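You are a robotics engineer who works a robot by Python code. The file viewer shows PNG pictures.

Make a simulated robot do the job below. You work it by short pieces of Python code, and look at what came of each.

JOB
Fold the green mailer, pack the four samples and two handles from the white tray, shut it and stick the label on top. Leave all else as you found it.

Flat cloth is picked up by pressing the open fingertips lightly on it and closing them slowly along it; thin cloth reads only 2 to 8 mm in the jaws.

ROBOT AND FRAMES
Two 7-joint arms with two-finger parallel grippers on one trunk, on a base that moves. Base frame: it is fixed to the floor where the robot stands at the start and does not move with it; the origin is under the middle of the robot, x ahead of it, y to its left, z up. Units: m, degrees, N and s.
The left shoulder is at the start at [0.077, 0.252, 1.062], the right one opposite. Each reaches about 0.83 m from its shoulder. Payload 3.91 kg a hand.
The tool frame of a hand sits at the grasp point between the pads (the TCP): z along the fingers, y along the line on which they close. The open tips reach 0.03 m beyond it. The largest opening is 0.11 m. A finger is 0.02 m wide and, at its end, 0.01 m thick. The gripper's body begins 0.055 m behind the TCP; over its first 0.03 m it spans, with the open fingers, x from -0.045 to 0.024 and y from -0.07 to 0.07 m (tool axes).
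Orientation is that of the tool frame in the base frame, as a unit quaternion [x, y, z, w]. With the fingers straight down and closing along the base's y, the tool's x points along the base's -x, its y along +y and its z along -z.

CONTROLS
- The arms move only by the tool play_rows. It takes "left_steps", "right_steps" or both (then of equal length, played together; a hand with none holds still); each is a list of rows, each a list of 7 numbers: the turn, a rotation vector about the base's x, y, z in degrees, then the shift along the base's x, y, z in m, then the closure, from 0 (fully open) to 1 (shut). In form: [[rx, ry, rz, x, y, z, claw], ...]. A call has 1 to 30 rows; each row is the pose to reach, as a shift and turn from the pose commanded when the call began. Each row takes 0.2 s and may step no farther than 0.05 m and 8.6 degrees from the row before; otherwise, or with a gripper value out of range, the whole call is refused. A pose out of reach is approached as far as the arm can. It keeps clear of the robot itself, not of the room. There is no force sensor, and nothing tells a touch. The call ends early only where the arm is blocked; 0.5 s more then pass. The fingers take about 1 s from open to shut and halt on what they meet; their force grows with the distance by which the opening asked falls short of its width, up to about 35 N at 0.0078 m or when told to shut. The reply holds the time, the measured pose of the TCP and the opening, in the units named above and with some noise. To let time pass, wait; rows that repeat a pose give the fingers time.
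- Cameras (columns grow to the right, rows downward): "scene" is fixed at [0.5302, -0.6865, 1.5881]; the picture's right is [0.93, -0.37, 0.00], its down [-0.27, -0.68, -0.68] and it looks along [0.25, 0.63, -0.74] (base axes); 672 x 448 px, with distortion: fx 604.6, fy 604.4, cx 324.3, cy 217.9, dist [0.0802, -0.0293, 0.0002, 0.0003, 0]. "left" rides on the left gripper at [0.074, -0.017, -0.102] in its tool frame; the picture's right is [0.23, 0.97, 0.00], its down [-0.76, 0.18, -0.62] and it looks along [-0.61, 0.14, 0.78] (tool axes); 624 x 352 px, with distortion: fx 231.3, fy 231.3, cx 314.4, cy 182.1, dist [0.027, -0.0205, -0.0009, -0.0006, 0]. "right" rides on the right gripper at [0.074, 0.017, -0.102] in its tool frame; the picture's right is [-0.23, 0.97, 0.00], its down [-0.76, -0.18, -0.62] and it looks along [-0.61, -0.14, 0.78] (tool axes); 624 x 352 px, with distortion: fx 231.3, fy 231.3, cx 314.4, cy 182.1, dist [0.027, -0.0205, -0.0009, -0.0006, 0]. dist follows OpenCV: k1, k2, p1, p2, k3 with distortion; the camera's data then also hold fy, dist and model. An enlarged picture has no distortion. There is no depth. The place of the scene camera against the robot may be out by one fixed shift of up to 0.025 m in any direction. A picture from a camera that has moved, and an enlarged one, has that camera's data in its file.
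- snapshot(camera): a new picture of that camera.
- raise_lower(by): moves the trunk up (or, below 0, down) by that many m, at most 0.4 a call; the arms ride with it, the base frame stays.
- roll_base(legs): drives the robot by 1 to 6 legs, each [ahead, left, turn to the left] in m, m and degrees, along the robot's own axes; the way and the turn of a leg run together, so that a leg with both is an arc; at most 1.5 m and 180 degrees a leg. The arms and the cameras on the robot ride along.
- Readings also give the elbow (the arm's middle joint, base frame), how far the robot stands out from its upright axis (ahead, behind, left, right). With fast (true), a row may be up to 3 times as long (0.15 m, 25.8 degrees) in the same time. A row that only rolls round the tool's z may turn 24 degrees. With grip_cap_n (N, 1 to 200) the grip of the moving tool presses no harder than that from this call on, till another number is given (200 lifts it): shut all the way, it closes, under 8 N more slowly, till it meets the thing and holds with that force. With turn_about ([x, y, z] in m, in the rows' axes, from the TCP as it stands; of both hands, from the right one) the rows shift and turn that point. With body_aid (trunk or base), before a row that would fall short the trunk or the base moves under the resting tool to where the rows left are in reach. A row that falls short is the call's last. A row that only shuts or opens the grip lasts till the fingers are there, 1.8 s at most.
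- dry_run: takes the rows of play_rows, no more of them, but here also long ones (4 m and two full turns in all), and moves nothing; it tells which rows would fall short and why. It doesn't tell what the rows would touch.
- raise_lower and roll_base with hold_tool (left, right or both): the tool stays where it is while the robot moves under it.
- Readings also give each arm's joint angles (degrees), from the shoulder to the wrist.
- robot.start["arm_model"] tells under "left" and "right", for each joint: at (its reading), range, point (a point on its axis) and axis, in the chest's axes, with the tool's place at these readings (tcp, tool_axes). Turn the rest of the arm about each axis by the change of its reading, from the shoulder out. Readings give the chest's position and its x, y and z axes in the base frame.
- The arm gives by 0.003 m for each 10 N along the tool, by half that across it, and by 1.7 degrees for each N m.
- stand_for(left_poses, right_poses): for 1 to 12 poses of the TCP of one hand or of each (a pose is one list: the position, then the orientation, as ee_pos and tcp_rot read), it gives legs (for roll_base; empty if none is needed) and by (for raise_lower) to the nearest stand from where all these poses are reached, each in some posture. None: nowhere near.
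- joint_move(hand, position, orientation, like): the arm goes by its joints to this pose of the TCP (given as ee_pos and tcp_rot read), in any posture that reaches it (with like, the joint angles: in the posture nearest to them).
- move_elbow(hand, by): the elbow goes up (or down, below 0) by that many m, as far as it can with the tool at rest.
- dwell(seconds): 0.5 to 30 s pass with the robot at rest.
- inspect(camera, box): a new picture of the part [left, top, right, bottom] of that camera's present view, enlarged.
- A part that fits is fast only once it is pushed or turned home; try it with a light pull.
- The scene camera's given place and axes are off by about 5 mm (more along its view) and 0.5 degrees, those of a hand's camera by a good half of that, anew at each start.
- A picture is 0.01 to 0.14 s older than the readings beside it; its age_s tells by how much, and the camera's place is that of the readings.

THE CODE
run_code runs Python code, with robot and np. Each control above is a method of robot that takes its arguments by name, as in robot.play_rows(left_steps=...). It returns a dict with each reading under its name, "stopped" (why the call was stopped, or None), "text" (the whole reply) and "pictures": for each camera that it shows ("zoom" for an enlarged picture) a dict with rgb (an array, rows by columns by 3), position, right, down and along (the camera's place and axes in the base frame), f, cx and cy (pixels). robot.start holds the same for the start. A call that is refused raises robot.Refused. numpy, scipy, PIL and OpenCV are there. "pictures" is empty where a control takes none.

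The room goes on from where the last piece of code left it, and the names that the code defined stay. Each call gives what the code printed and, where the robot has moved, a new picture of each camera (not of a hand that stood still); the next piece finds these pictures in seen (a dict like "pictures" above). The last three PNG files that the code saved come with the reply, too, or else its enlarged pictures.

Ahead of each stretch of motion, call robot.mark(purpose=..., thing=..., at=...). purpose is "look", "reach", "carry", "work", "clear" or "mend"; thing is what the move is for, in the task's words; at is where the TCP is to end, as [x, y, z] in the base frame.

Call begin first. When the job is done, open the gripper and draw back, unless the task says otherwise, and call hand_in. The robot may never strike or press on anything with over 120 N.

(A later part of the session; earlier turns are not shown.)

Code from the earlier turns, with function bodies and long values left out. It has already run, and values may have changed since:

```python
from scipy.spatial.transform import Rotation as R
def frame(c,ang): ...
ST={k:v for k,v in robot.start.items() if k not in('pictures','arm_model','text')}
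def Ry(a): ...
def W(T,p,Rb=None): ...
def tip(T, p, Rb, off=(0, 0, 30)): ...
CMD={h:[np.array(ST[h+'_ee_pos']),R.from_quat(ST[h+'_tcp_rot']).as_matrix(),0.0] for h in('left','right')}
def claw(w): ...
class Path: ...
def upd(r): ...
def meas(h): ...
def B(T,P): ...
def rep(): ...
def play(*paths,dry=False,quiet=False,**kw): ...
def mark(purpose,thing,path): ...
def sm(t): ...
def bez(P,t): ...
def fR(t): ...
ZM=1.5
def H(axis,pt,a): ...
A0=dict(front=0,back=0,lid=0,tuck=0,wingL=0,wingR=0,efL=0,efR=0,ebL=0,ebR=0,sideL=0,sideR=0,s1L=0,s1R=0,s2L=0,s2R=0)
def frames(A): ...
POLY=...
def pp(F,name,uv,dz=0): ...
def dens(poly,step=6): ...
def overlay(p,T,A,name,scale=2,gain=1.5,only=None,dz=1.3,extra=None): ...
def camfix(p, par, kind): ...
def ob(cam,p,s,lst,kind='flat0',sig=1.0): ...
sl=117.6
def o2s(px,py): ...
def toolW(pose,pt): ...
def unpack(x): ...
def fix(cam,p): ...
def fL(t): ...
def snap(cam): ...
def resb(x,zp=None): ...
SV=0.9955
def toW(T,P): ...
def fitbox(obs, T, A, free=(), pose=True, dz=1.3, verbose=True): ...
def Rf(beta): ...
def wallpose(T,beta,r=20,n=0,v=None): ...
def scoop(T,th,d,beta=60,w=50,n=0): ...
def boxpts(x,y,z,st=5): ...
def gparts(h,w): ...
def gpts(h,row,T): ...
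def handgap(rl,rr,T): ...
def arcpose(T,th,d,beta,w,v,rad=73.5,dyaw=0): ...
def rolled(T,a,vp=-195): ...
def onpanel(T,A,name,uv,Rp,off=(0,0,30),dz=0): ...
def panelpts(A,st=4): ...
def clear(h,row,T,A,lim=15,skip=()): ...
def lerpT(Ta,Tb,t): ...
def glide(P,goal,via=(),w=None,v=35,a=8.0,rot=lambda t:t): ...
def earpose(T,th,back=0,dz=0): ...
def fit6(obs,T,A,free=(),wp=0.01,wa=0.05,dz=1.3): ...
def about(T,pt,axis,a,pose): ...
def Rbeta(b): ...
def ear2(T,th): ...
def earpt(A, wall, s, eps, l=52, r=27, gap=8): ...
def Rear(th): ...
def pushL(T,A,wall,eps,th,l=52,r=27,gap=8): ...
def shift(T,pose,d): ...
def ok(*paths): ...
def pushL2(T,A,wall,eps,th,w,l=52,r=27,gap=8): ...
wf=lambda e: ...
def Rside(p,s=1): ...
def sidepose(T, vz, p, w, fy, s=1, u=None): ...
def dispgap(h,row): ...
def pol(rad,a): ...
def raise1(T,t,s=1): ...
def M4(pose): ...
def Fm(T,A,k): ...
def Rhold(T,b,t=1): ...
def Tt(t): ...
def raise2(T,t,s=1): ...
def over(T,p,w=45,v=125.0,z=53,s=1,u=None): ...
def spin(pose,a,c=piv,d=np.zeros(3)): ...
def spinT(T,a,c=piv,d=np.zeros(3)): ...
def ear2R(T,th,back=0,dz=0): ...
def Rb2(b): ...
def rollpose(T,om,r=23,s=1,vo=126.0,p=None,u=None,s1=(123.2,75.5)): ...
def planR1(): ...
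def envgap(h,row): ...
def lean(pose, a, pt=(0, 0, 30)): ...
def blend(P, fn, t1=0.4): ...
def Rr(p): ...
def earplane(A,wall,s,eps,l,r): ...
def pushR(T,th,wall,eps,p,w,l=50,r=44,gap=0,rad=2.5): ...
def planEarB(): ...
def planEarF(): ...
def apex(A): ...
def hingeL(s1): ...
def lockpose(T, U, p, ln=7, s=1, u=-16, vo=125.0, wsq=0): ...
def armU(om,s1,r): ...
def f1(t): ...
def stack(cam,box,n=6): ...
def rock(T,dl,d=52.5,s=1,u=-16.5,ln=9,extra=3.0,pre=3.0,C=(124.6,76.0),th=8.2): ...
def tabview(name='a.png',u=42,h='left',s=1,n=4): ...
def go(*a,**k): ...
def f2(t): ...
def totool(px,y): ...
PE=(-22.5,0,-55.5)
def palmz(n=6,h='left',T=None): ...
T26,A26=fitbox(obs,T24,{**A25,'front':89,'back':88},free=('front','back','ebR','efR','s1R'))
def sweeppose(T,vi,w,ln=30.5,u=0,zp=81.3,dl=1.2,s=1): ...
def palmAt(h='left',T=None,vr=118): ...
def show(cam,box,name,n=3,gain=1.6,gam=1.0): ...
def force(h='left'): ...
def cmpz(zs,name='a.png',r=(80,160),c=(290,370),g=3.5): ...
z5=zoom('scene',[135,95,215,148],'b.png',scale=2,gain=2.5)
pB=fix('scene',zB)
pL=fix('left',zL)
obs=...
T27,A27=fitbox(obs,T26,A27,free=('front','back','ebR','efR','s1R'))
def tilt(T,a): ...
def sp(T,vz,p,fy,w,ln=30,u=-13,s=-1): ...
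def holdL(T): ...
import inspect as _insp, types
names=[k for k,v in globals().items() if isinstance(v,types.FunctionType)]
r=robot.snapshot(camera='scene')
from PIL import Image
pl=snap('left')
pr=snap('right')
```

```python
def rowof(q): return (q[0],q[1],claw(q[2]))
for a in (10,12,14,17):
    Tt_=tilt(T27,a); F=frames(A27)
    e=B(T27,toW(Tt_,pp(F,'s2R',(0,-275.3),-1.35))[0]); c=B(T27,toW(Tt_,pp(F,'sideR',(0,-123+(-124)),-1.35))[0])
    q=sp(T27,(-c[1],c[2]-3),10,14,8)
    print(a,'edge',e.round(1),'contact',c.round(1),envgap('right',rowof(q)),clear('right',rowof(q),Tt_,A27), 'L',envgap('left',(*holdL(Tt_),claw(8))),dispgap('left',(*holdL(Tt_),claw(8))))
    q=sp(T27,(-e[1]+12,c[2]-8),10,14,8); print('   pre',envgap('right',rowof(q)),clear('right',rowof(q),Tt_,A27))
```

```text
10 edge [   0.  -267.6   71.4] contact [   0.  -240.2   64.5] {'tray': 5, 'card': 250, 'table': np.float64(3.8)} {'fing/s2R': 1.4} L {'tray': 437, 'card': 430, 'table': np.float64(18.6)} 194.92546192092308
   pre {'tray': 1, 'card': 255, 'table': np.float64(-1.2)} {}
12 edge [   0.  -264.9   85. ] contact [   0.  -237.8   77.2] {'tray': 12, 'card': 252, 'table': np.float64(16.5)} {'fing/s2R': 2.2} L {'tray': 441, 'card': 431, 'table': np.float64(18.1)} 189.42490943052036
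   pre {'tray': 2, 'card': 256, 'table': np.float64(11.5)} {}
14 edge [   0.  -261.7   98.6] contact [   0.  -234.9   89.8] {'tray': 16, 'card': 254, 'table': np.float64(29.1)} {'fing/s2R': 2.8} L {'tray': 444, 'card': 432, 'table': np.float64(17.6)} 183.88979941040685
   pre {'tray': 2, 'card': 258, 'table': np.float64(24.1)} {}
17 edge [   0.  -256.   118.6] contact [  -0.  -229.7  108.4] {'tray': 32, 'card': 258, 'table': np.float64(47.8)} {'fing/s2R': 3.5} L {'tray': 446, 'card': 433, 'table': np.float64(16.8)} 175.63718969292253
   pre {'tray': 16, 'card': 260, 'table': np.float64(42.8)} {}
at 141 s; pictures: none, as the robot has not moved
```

```python
def holdL(T): return sp(T,(119.6,22),90,0,0,u=-14,s=1)[:2]
TA=17
PR=Path('right'); PL=Path('left')
goal=sp(T27,(280,104),12,14,8)
p0=CMD['right'][0]
v1=W(T27,[-5,-135,175]); v2=W(T27,[-25,-290,200])
glide(PR,goal[:2],via=[v1,v2],w=8,v=35,a=8.0,rot=lambda t:sm(np.clip((t-0.04)/0.96,0,1))*0.5+0.5*np.clip((t-0.04)/0.96,0,1))
n=len(PR.rows); print(n)
PL.wait(1).to(holdL(T27),w=18,n=2).to(holdL(T27),w=0,n=2)
PL.wait(n-5-7)
tl=[0]*len(PL.rows)
for t in np.linspace(0,1,8)[1:]:
    a=TA*sm(t); tl.append(a); PL.add(*holdL(tilt(T27,a)),1.0)
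for i,(rl,rr) in enumerate(zip(PL.rows,PR.rows)):
    Tt_=tilt(T27,tl[i])
    print(i,round(tl[i],1),B(T27,toolW(rr,(0,0,30))).round(0),clear('right',rr,Tt_,A27,lim=25),envgap('right',rr),round(handgap(rl,rr,T27)))
print(ok(PL,PR))
```

```text
17
0 0 [  -5. -135.   81.] {'fing/efR': 15.3, 'fing/ebR': 21.0, 'body/lid': 23.8, 'body/wingR': 22.0} {'tray': 210, 'card': 233, 'table': np.float64(79.9)} 132
1 0 [  -7. -141.   97.] {'body/wingR': 19.2, 'cam/tuck': 24.7} {'tray': 205, 'card': 233, 'table': np.float64(94.3)} 160
2 0 [  -9. -149.  108.] {'body/wingR': 18.5, 'cam/lid': 22.2, 'cam/tuck': 13.4} {'tray': 197, 'card': 233, 'table': np.float64(104.6)} 186
3 0 [ -11. -157.  118.] {'body/wingR': 20.2, 'cam/tuck': 15.3} {'tray': 188, 'card': 230, 'table': np.float64(112.5)} 208
4 0 [ -13. -165.  125.] {} {'tray': 178, 'card': 228, 'table': np.float64(118.6)} 217
5 0 [ -14. -174.  132.] {} {'tray': 169, 'card': 219, 'table': np.float64(123.5)} 226
6 0 [ -15. -183.  137.] {} {'tray': 159, 'card': 212, 'table': np.float64(127.2)} 236
7 0 [ -16. -192.  140.] {} {'tray': 149, 'card': 210, 'table': np.float64(129.8)} 246
8 0 [ -16. -202.  143.] {} {'tray': 139, 'card': 214, 'table': np.float64(131.5)} 257
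9 0 [ -16. -212.  145.] {} {'tray': 129, 'card': 222, 'table': np.float64(132.2)} 268
10 0.9 [ -15. -222.  145.] {} {'tray': 118, 'card': 234, 'table': np.float64(131.7)} 282
11 3.4 [ -15. -233.  144.] {} {'tray': 107, 'card': 246, 'table': np.float64(129.9)} 299
12 6.7 [ -14. -244.  141.] {} {'tray': 96, 'card': 259, 'table': np.float64(121.5)} 316
13 10.3 [ -12. -255.  136.] {} {'tray': 84, 'card': 271, 'table': np.float64(109.2)} 332
14 13.6 [ -11. -266.  128.] {'fing/s2R': 16.3} {'tray': 70, 'card': 270, 'table': np.float64(94.7)} 349
15 16.1 [  -9. -277.  115.] {'fing/s2R': 14.3} {'tray': 50, 'card': 268, 'table': np.float64(76.5)} 363
16 17.0 [  -6. -286.   91.] {} {'tray': 20, 'card': 264, 'table': np.float64(49.1)} 375
True
at 141 s; pictures: scene
```

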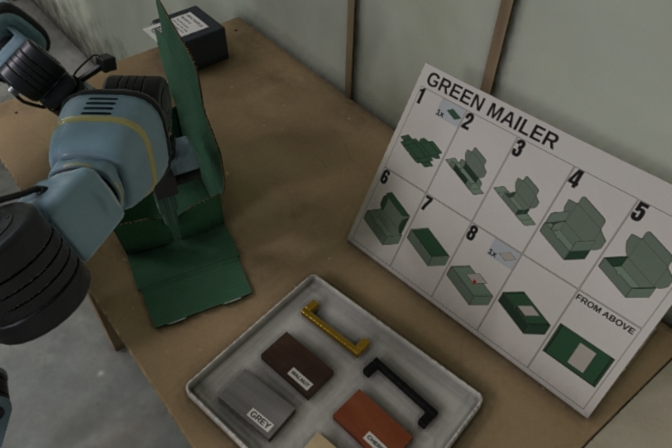

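```python
mark('reach','right side flap of the green mailer',PR)
r=go(PL,PR)
T28=tilt(T27,TA)
overlay(fix('scene',snap('scene')),T28,A27,'s.png'); overlay(fix('right',snap('right')),T28,A27,'r.png')
```

```text
left tcp(box) [-23.7 133.6  49.2] dev mm [-1.9 -1.2 -1.5] deg [0.28 0.23 0.02] w 9.2 q [ 120.   68.  -91.  126. -113.   61.   71.]
right tcp(box) [ -21.1 -312.8   95.3] dev mm [-0.3 -0.9 -1.1] deg [-0.29  0.22  0.26] w 7.9 q [103.  69. -84. 116. -23.  15.   4.]
at 145 s; pictures: scene, right, left, s.png, r.png
```

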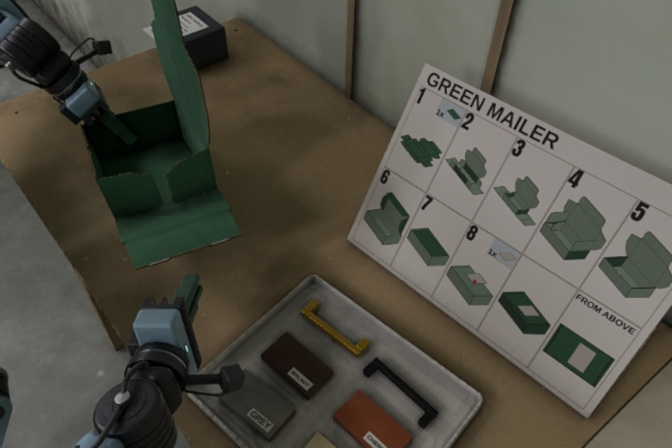

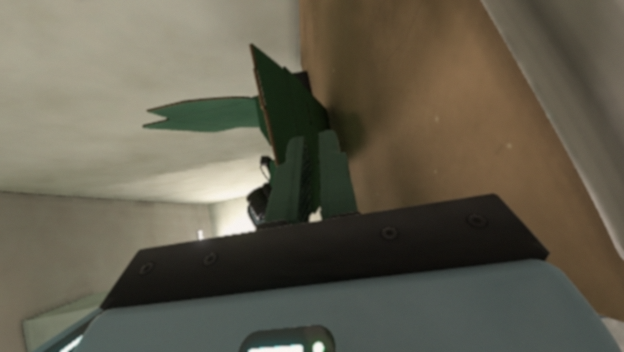

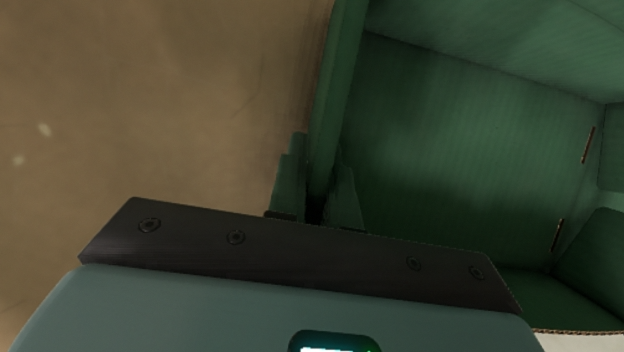

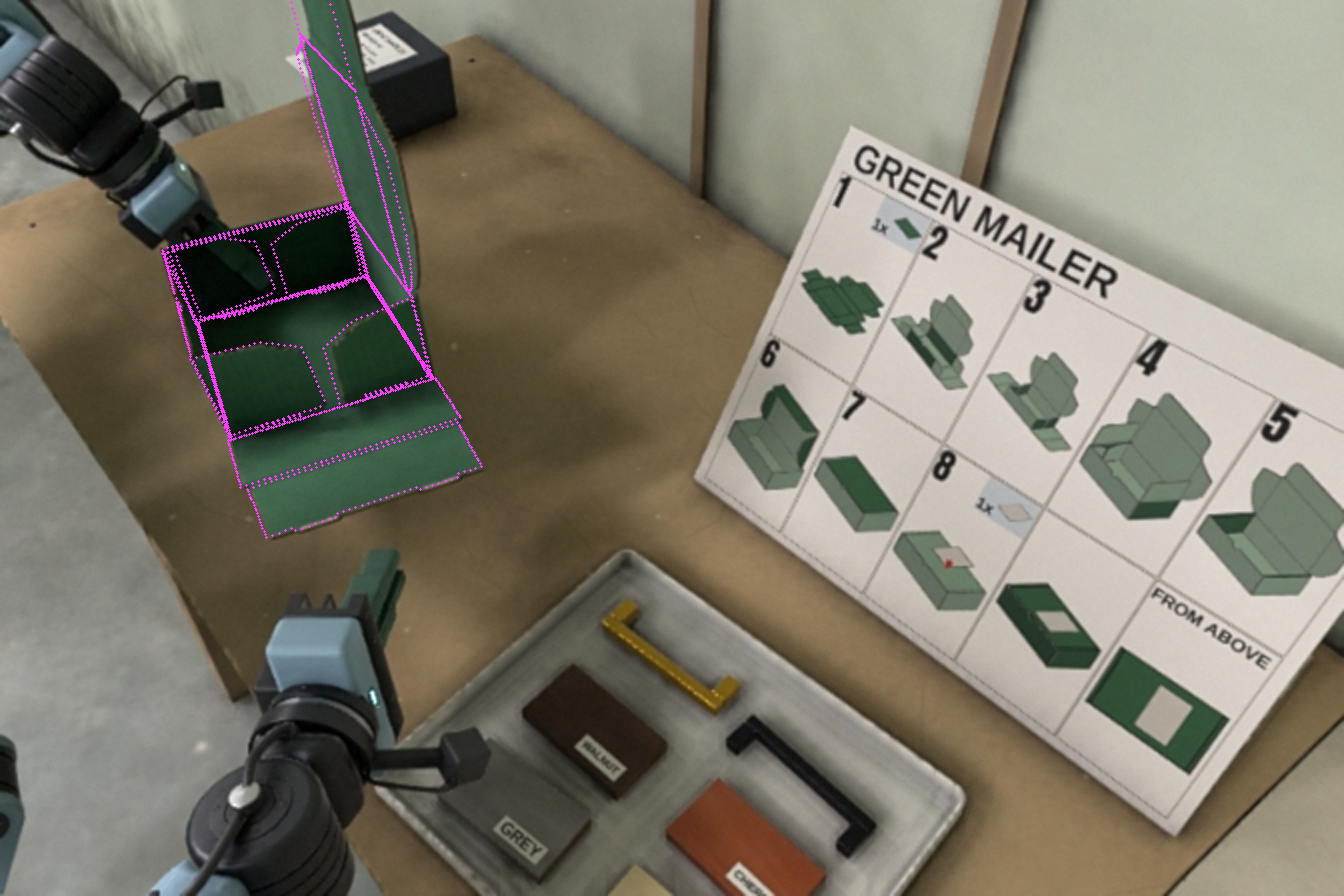

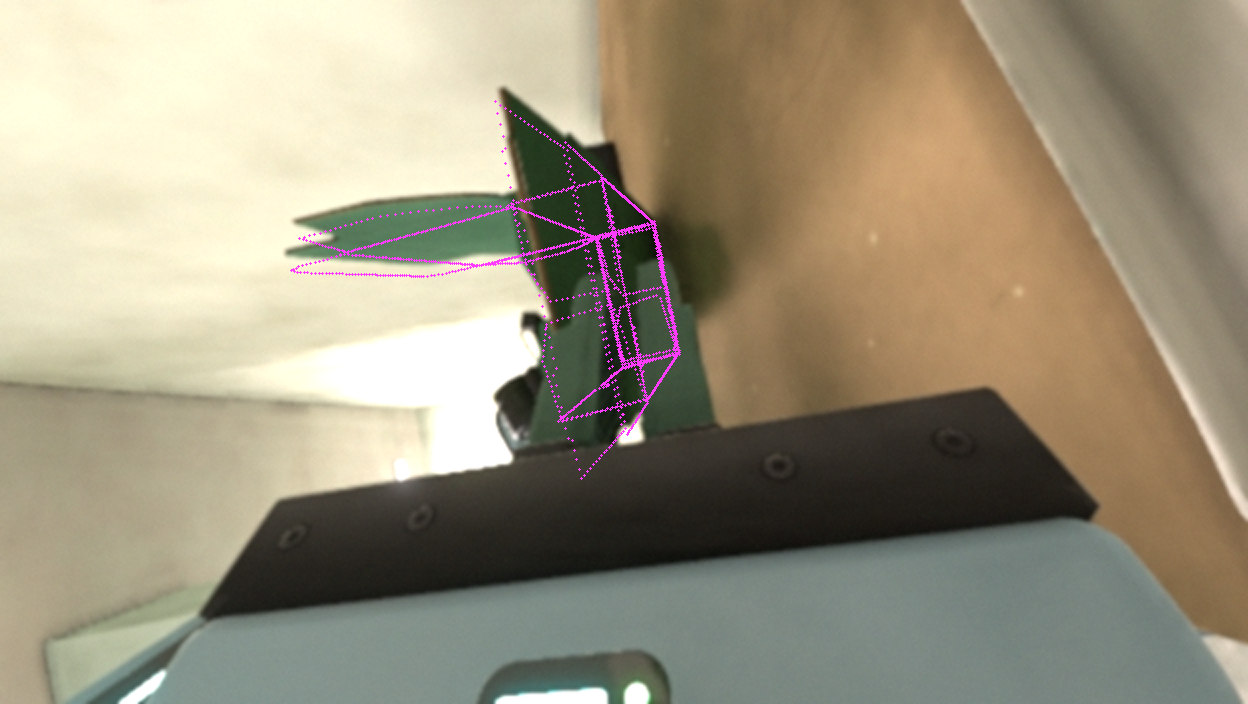

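```python
pz=show('scene',[70,85,250,205],'a.png',n=5,gain=3.0,gam=0.8)
pz2=show('scene',[80,150,260,270],'b.png',n=3,gain=2.0,gam=0.9)
print(pz['rgb'].shape)
```

```text
(448, 672, 3)
at 145 s; pictures: a.png, b.png
```

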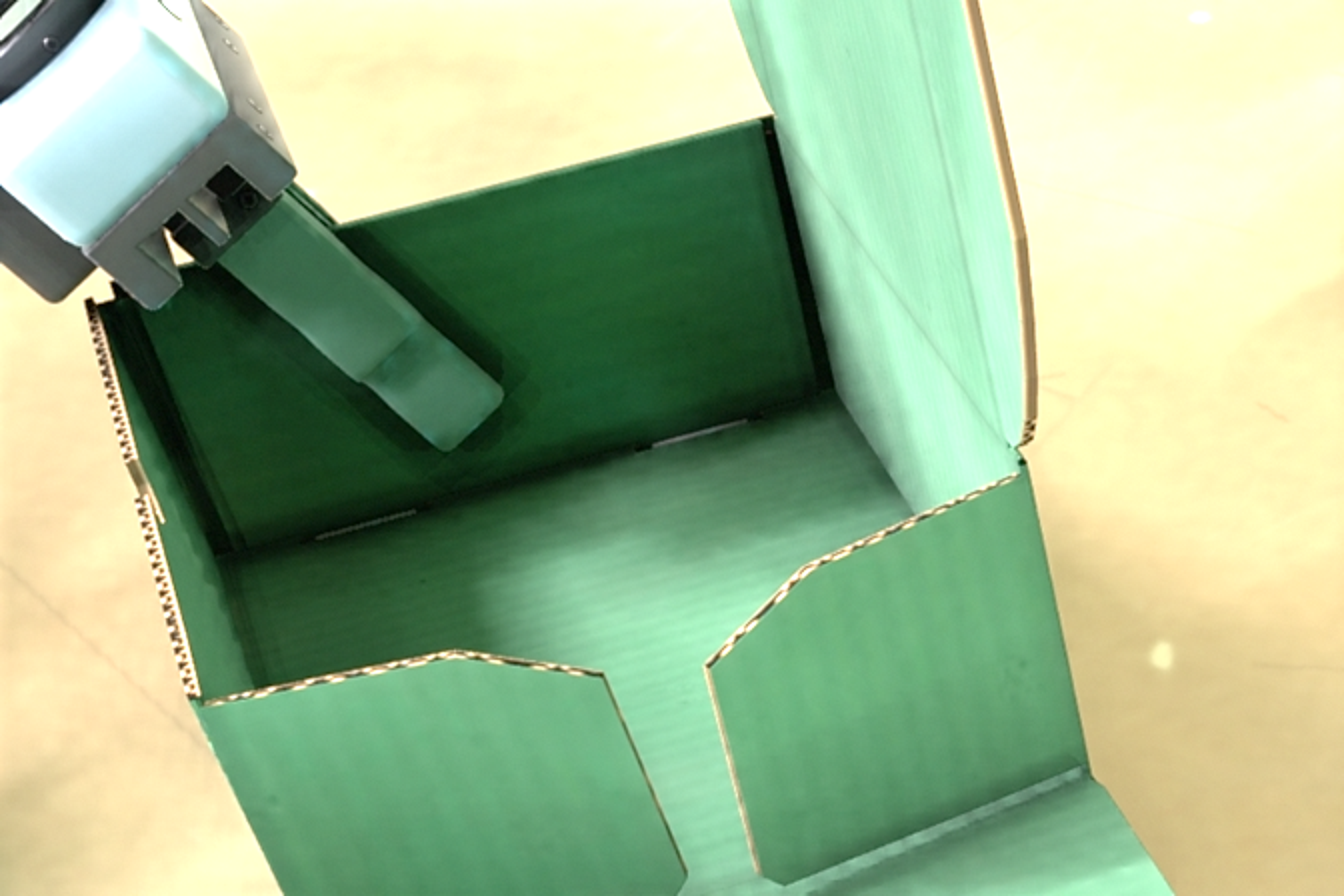

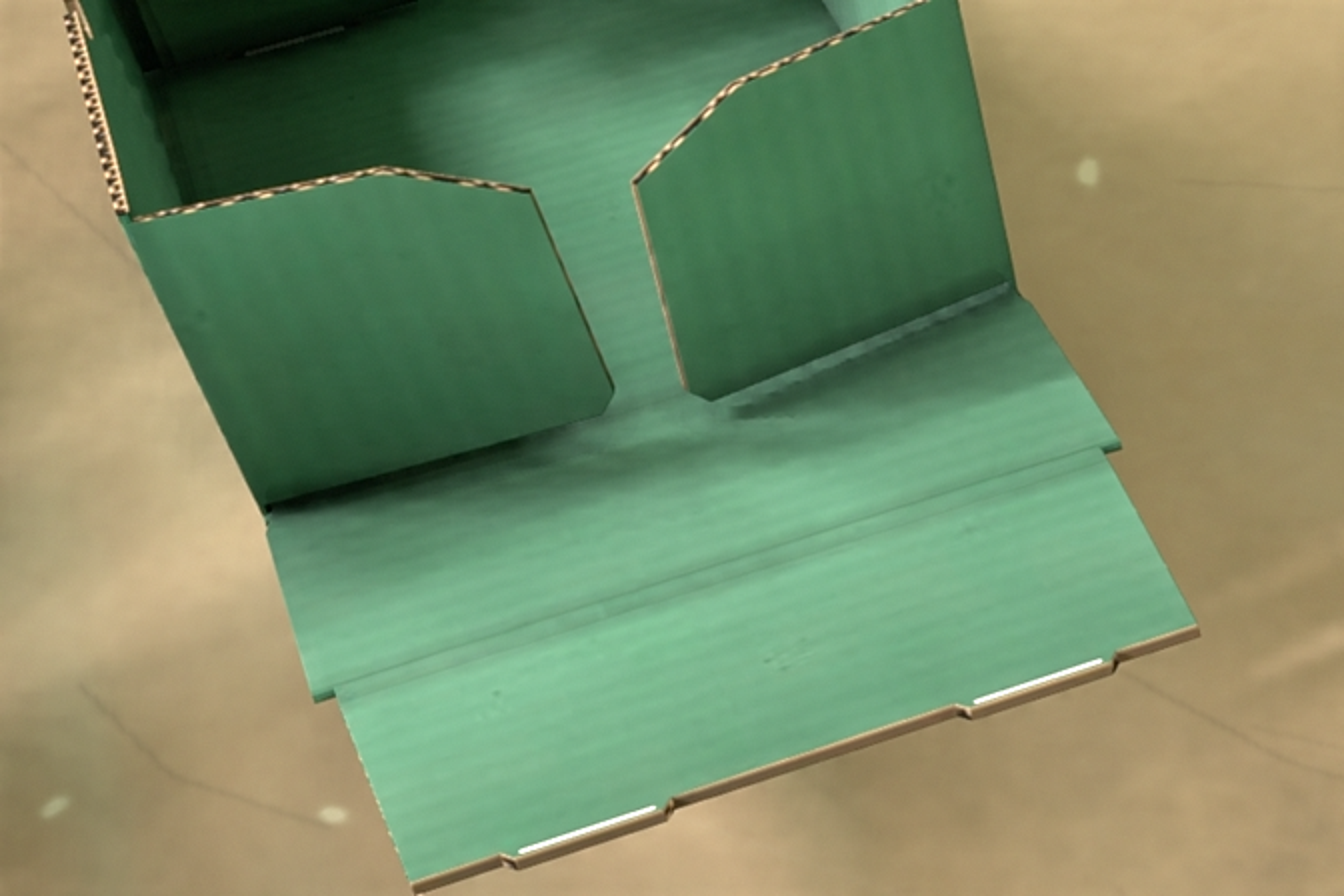

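```python
im,pE=stack('scene',[100,118,196,182],8)
g=np.clip((im/255*5.0)**0.8*255,0,255).astype(np.uint8); Image.fromarray(g).resize((1344,896),Image.BICUBIC).save('a.png')
c=g[150:330,100:620]
Image.fromarray(c).resize((1560,540),Image.BICUBIC).save('b.png')
```

```text
at 145 s; pictures: a.png, b.png
```

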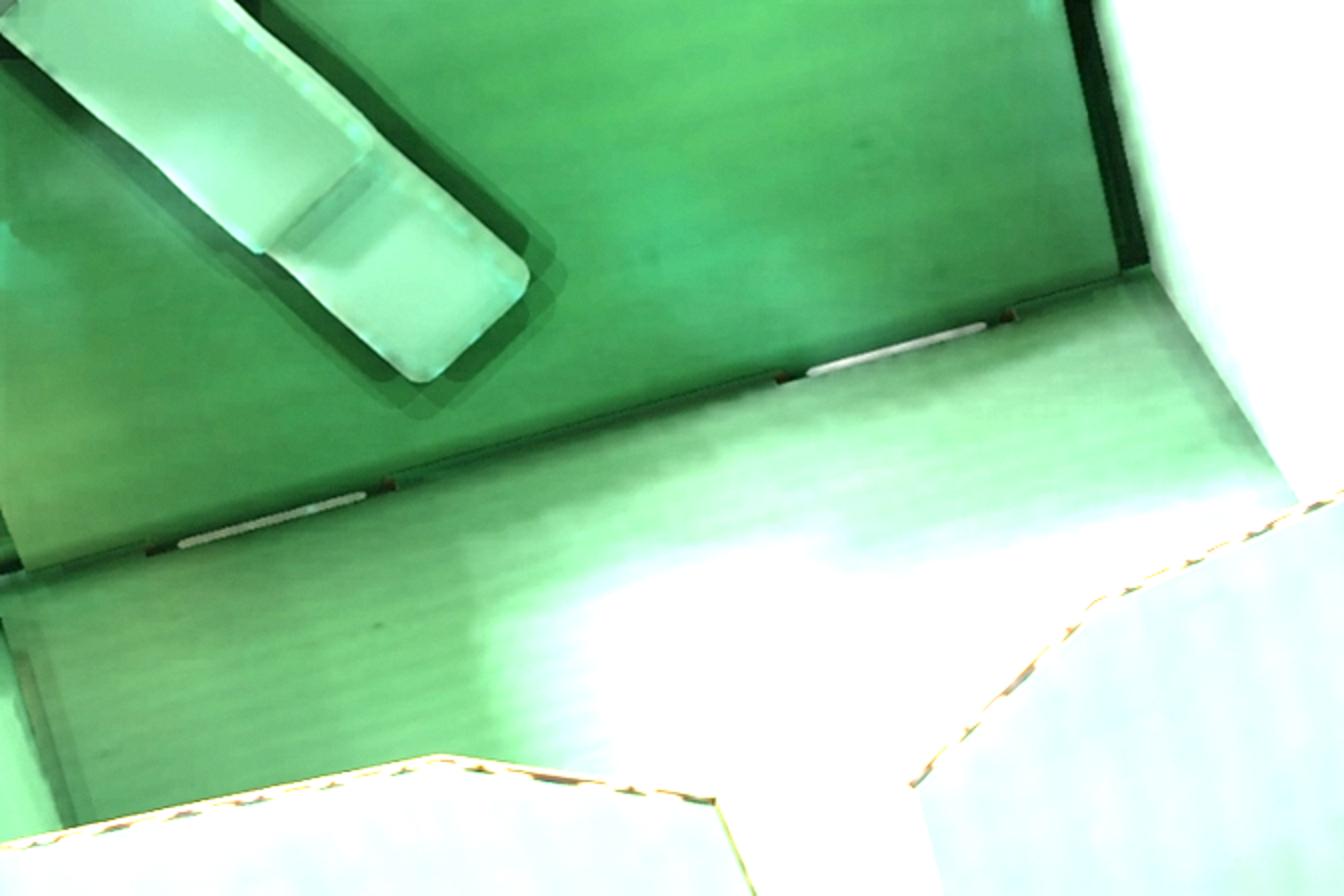

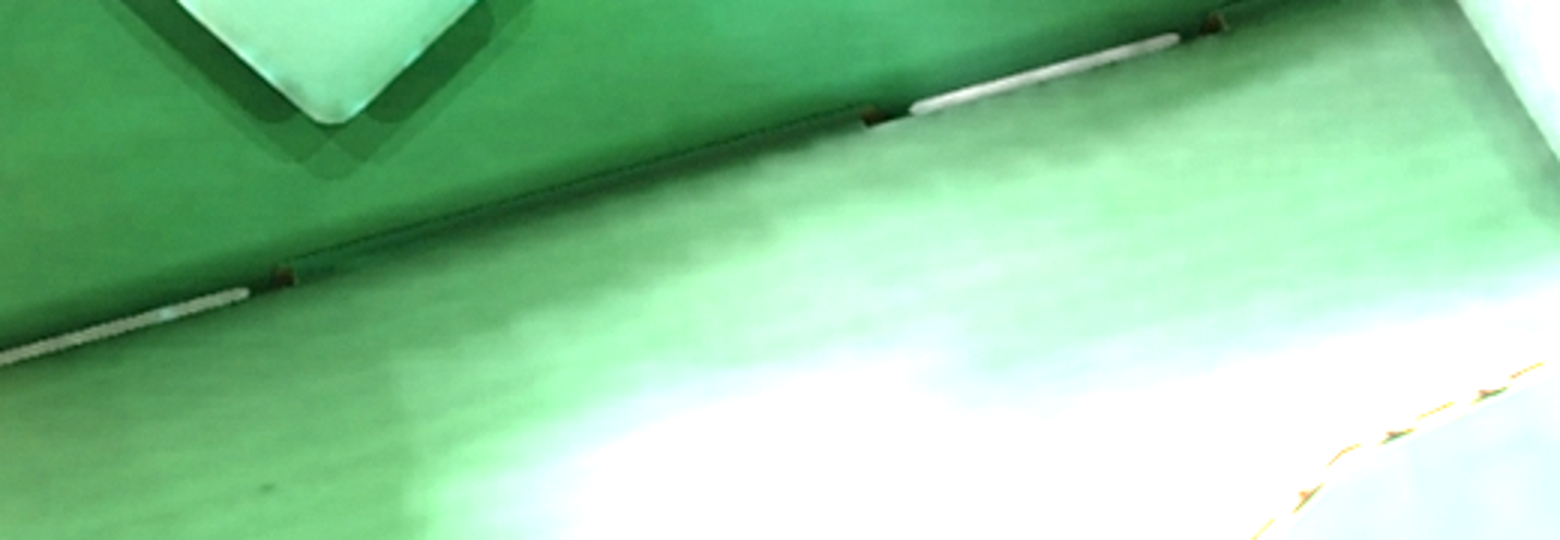

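```python
obs=[(fix('scene',pz2),2,[('sideR',(-80.5,-197.5),(313,696)),('sideR',(80.5,-197.5),(1121,444)),('s2R',(-73.5,-275.3),(413,884)),('s2R',(73.5,-275.3),(1197,627)),('s2R',(-55,-279),(516,860)),('s2R',(-29,-279),(667,811)),('s2R',(29,-279),(969,710)),('s2R',(55,-279),(1113,662)),
 ('efR',(-133.5,-195.5),(531,190),0),('efR',(-146.5,-170),(383,169),0),('ebR',(133.5,-195.5),(635,181),0),('ebR',(146.5,-170),(735,84),0)]),
 (fix('scene',pz),2,[('front',(-152.5,120.5),(91,300),0),('front',(-152.5,-120.5),(193,696),0),('s2L',(76.5,203.5),(762,122),-1.3),('back',(152,-120.5),(1022,463),0)]),
 (fix('right',seen['right']),2,[('s2R',(73.5,-275.3),(501,88),0)])]
T28f,A28=fit6(obs,T28,A27,free=('front','back','efR','ebR','sideR','s1R'),wp=0.05)
print(B(T28,T28f[:3,3]).round(1), R.from_matrix(T28[:3,:3].T@T28f[:3,:3]).as_rotvec(degrees=True).round(2))
Tflat=T28f@np.linalg.inv(np.linalg.inv(T27)@T28); print(Tflat.round(4), B(T27,Tflat[:3,3]))
```

```text
pos [0.543  0.1442 0.88  ] yaw,pitch,roll [  1.8   0.1 -16.4] {'front': 84.5, 'back': 88.4, 'efR': 76.9, 'ebR': 76.8, 'sideR': -0.7, 's1R': 3.0}
res [ 0.3  0.8  0.1 -1.1 -1.4  0.2  1.4 -1.9  0.9  0.1 -2.5  0.6  2.7 -0.7 -1.3  0.8  0.9  0.  -0.5  0.  -0.7  1.3  0.4 -0.7 -1.4 -1.   0.2 -0.1  0.9  2.4  0.4
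 -0.4  0.5  8.8]
[4.  8.9 6. ] [ 0.61  0.26 -0.51]
[[ 0.9995 -0.0319  0.002   0.5431]
 [ 0.0319  0.9994 -0.0105  0.1391]
 [-0.0017  0.0106  0.9999  0.8436]
 [ 0.      0.      0.      1.    ]] [ 3.8448 10.6883  3.0732]
at 145 s; pictures: none, as the robot has not moved
```

```python
obs=[(pz2,2,obs[0][2]),(pz,2,obs[1][2]),obs[2]]
T28f,A28=fit6(obs,T28,A27,free=('front','back','efR','ebR','sideR','s1R'),wp=0.05)
print(B(T28,T28f[:3,3]).round(1), R.from_matrix(T28[:3,:3].T@T28f[:3,:3]).as_rotvec(degrees=True).round(2))
Tflat=T28f@np.linalg.inv(np.linalg.inv(T27)@T28); print(Tflat.round(4), B(T27,Tflat[:3,3]))
```

```text
pos [0.5408 0.1339 0.8772] yaw,pitch,roll [  2.5   0.2 -16.6] {'front': 84.6, 'back': 88.4, 'efR': 77.0, 'ebR': 76.8, 'sideR': -0.6, 's1R': 3.0}
res [ 0.1  0.9  0.3 -1.2 -1.5  0.3  1.7 -2.   0.7  0.1 -2.6  0.6  2.8 -0.7 -1.1  0.7  1.   0.  -0.4  0.  -0.8  1.4  0.4 -0.6 -1.5 -1.   0.1 -0.1  1.   2.3  0.5
 -0.4  0.7  1.9]
[1.3 0.1 0.4] [0.4  0.14 0.19]
[[ 0.999  -0.0442  0.0035  0.5409]
 [ 0.0442  0.999  -0.0068  0.1288]
 [-0.0032  0.007   1.      0.8408]
 [ 0.      0.      0.      1.    ]] [1.2298 0.4424 0.2791]
at 145 s; pictures: none, as the robot has not moved
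```

```python
T29=frame([0.5409,0.1286,0.8405],2.5); TB=T29
def upR(a,T):
    rad=np.interp(a,[-2,15,60,97],[124,122,116,112]); w=np.interp(a,[0,60],[8,50]); return rad,w
PR=Path('right'); PL=Path('left'); info=[]
for v in (256,233):
    q=sp(T29,(v,104),12,14,8); PR.add(q[0],q[1],claw(8)); PL.wait(1); info.append((TA,0))
N=7
for i in range(1,N+1):
    t=i/N; tl_=TA*(1-sm(min(1,t*1.0))); a=-1.5+61.5*(0.5*t+0.5*sm(t))
    rad,w=upR(a,T29); Tt_=tilt(T29,tl_); vz=pol(rad,a); c=B(T29,W(Tt_,[0,-vz[0],vz[1]]))
    q=sp(T29,(-c[1],c[2]),12+2*t,w/2+10,w); PR.add(q[0],q[1],claw(w)); PL.add(*holdL(tilt(T27,tl_)),1.0); info.append((tl_,a))
for a in (68,76,83,90,96.5):
    rad,w=upR(a,T29); q=sp(T29,pol(rad,a),14+(a-60)/37,w/2+10,w); PR.add(q[0],q[1],claw(w)); PL.wait(1); info.append((0,a))
for (tl_,a),rl,rr in zip(info,PL.rows,PR.rows):
    A_={**A28,'sideR':max(0,min(a-3,90)),'s1R':3+max(0,(a-90))*2.5,'efR':max(77,a-3),'ebR':max(77,a-3)}
    print(round(tl_,1),round(a),B(T29,toolW(rr,(-8,-(55*(1-rr[2])+10),29.5))).round(0),clear('right',rr,tilt(T29,tl_),A_,lim=12),envgap('right',rr))
print(ok(PL,PR))
```

```text
17 0 [ -13. -256.  104.] {} {'tray': 26, 'card': 258, 'table': np.float64(49.1)}
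17 0 [ -13. -233.  104.] {'fing/s2R': 5.9} {'tray': 33, 'card': 256, 'table': np.float64(49.1)}
16.1 5 [ -13. -228.  113.] {'fing/s2R': 0.8} {'tray': 42, 'card': 257, 'table': np.float64(57.3)}
13.6 13 [ -13. -225.  115.] {'fing/s2R': 0.8} {'tray': 43, 'card': 256, 'table': np.float64(56.6)}
10.3 24 [ -13. -219.  113.] {'fing/s2R': 0.8} {'tray': 41, 'card': 254, 'table': np.float64(51.6)}
6.7 35 [ -13. -211.  109.] {'fing/s2R': 0.4} {'tray': 40, 'card': 252, 'table': np.float64(44.1)}
3.4 45 [ -13. -201.  104.] {'fing/s2R': 0.8} {'tray': 37, 'card': 250, 'table': np.float64(36.1)}
0.9 54 [ -13. -190.  101.] {'fing/s2R': 0.9} {'tray': 34, 'card': 249, 'table': np.float64(30.2)}
0 60 [ -13. -181.  102.] {'fing/s2R': 0.6} {'tray': 38, 'card': 250, 'table': np.float64(29.4)}
0 68 [ -13. -166.  108.] {'fing/s2R': 1.3} {'tray': 46, 'card': 253, 'table': np.float64(36.0)}
0 76 [ -13. -151.  112.] {'fing/s2R': 1.3} {'tray': 55, 'card': 256, 'table': np.float64(40.5)}
0 83 [ -13. -137.  114.] {'fing/s2R': 0.7} {'tray': 64, 'card': 252, 'table': np.float64(42.6)}
0 90 [ -13. -123.  114.] {'fing/sideR': 11.4, 'fing/s2R': 0.4} {'tray': 72, 'card': 249, 'table': np.float64(42.9)}
0 96 [ -13. -110.  113.] {'fing/efR': 8.9, 'fing/sideR': 2.7, 'fing/s2R': 0.7} {'tray': 78, 'card': 246, 'table': np.float64(41.8)}
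True
at 145 s; pictures: scene
```

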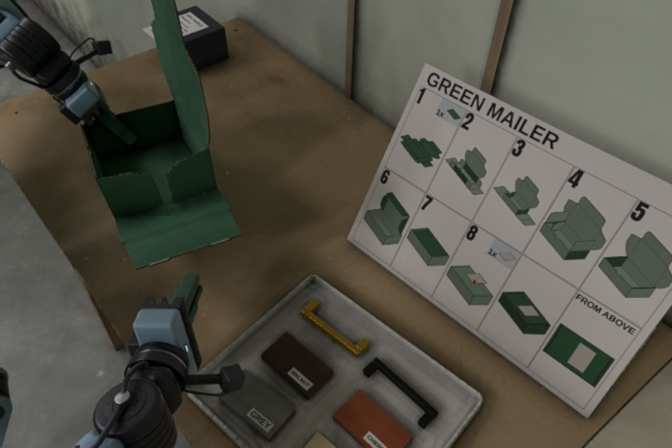

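```python
rowsR=PR.rows; rowsL=PL.rows
PR=Path('right'); PL=Path('left')
for rr,rl in zip(rowsR[:9],rowsL[:9]): PR.add(*rr); PL.add(*rl)
mark('work','raise the right side wall of the green mailer',PR)
r=go(PL,PR)
A29={**A28,'sideR':57,'s1R':5}
pz=show('scene',[80,140,260,260],'a.png',n=2,gain=2.0,gam=0.9)
overlay(fix('scene',snap('scene')),T29,A29,'s.png'); overlay(fix('left',snap('left')),T29,A29,'l.png')
```

```text
left tcp(box) [-23.7 120.2  50.7] dev mm [-0.8  0.9 -0.8] deg [0.09 0.09 0.36] w 9.2 q [ 126.   58.  -95.  127. -119.   79.   75.]
right tcp(box) [ -20.7 -219.    74.9] dev mm [ 0.1 -0.9 -0.2] deg [ 0.11  0.22 -0.14] w 50.7 q [ 115.   56. -101.  118.  -28.   -3.   10.]
at 148 s; pictures: scene, right, left, a.png, s.png, l.png
```

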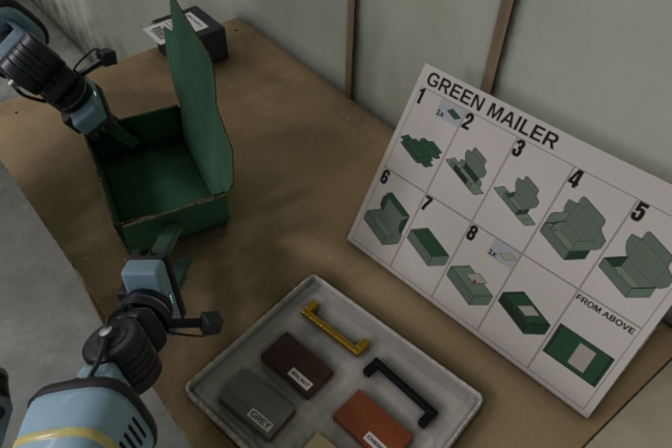

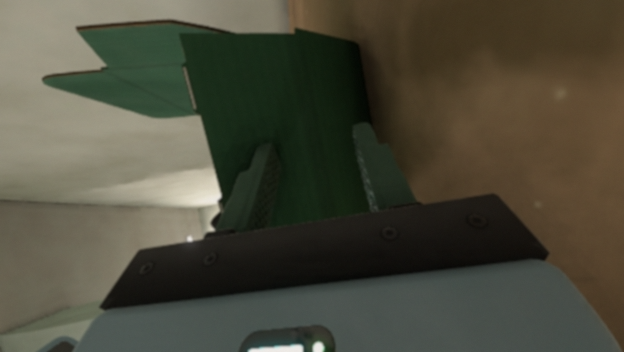

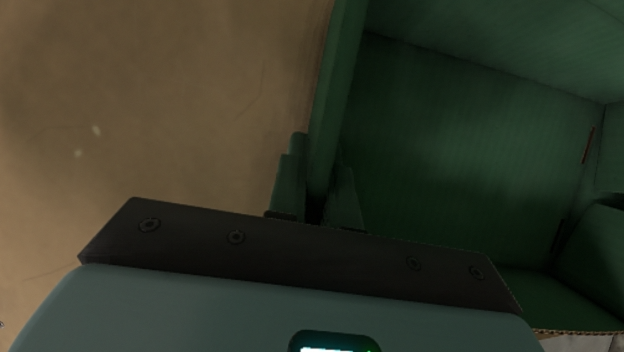

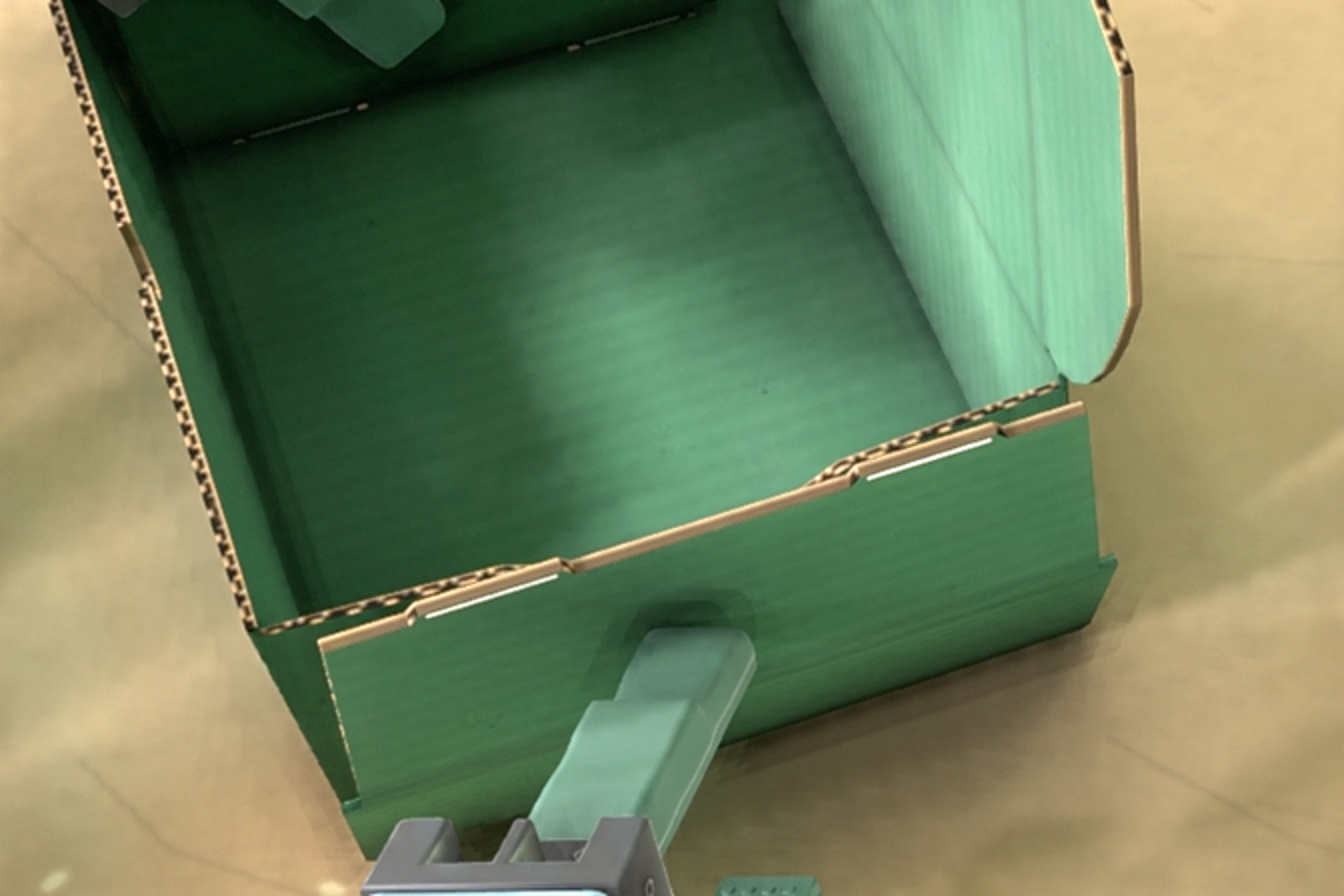

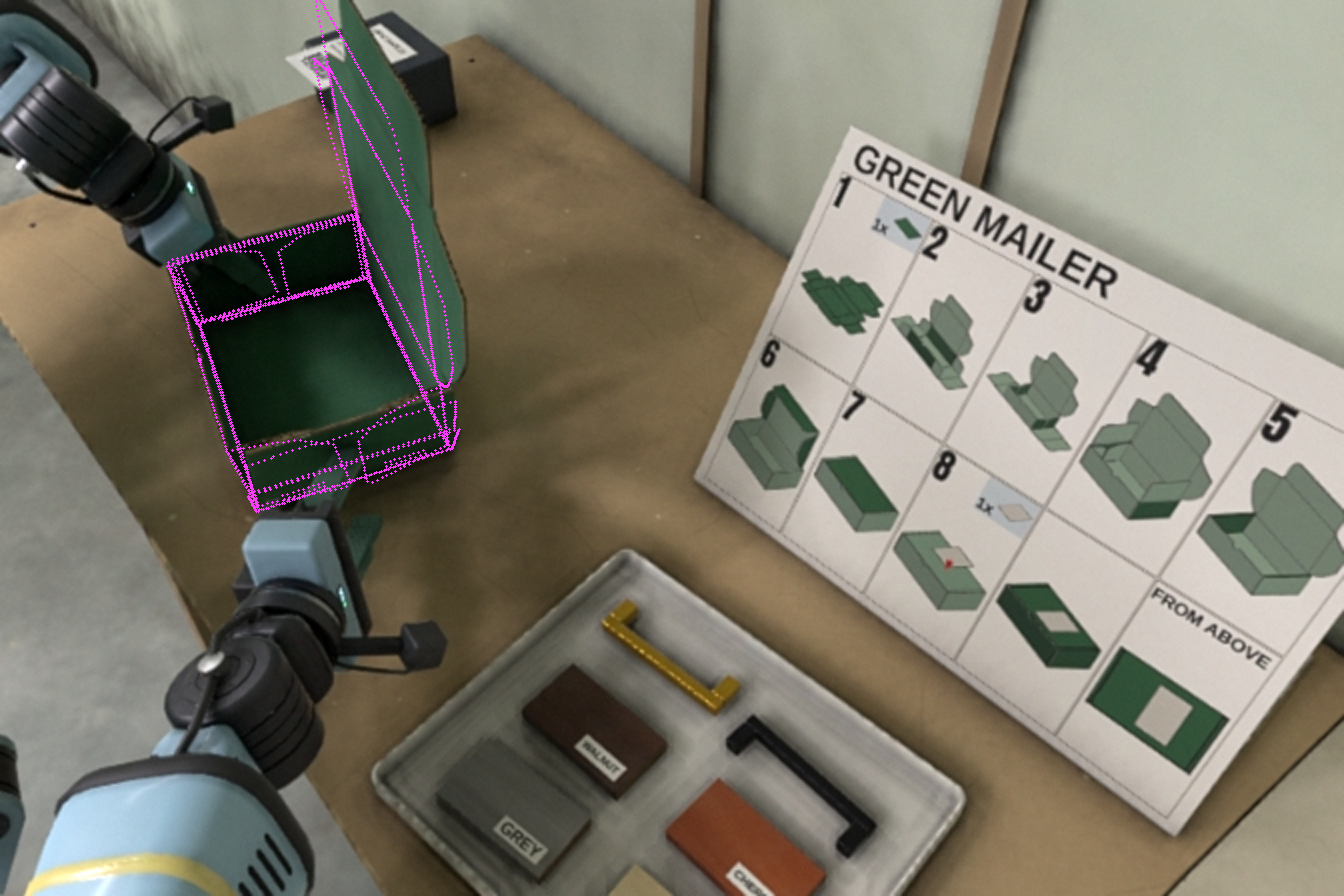

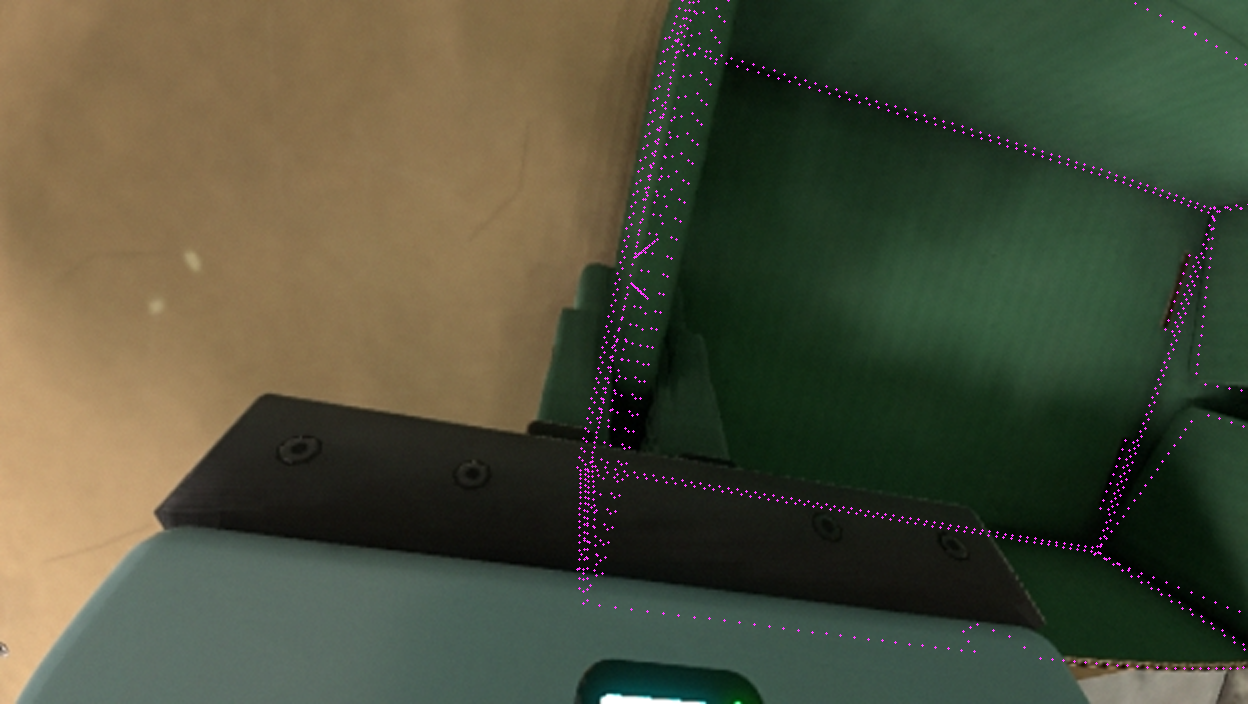

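```python
PR=Path('right')
for rr in rowsR[9:]: PR.add(*rr)
mark('work','raise the right side wall of the green mailer',PR)
r=go(PR)
A30={**A28,'sideR':90,'s1R':18,'efR':90,'ebR':90,'back':85,'front':84.5}
pz=show('scene',[80,140,260,260],'a.png',n=2,gain=2.0,gam=0.9)
pr=fix('right',snap('right')); pl=fix('left',snap('left'))
overlay(pr,T29,A30,'r.png',only=['base','sideR','s1R','s2R','back','front']); overlay(pl,T29,A30,'l.png')
```

```text
left tcp(box) [-24.7 122.1  49.7] dev mm [-1.9  2.7 -1.8] deg [0.12 0.09 0.25] w 9.2 q [ 126.   58.  -95.  127. -119.   79.   75.]
right tcp(box) [ -19.3 -149.    85.4] dev mm [ 1.5 -1.1 -1.3] deg [ 0.43 -0.02 -0.21] w 50.7 q [ 124.   44. -109.  118.  -22.  -14.   10.]
at 149 s; pictures: scene, right, a.png, r.png, l.png
```

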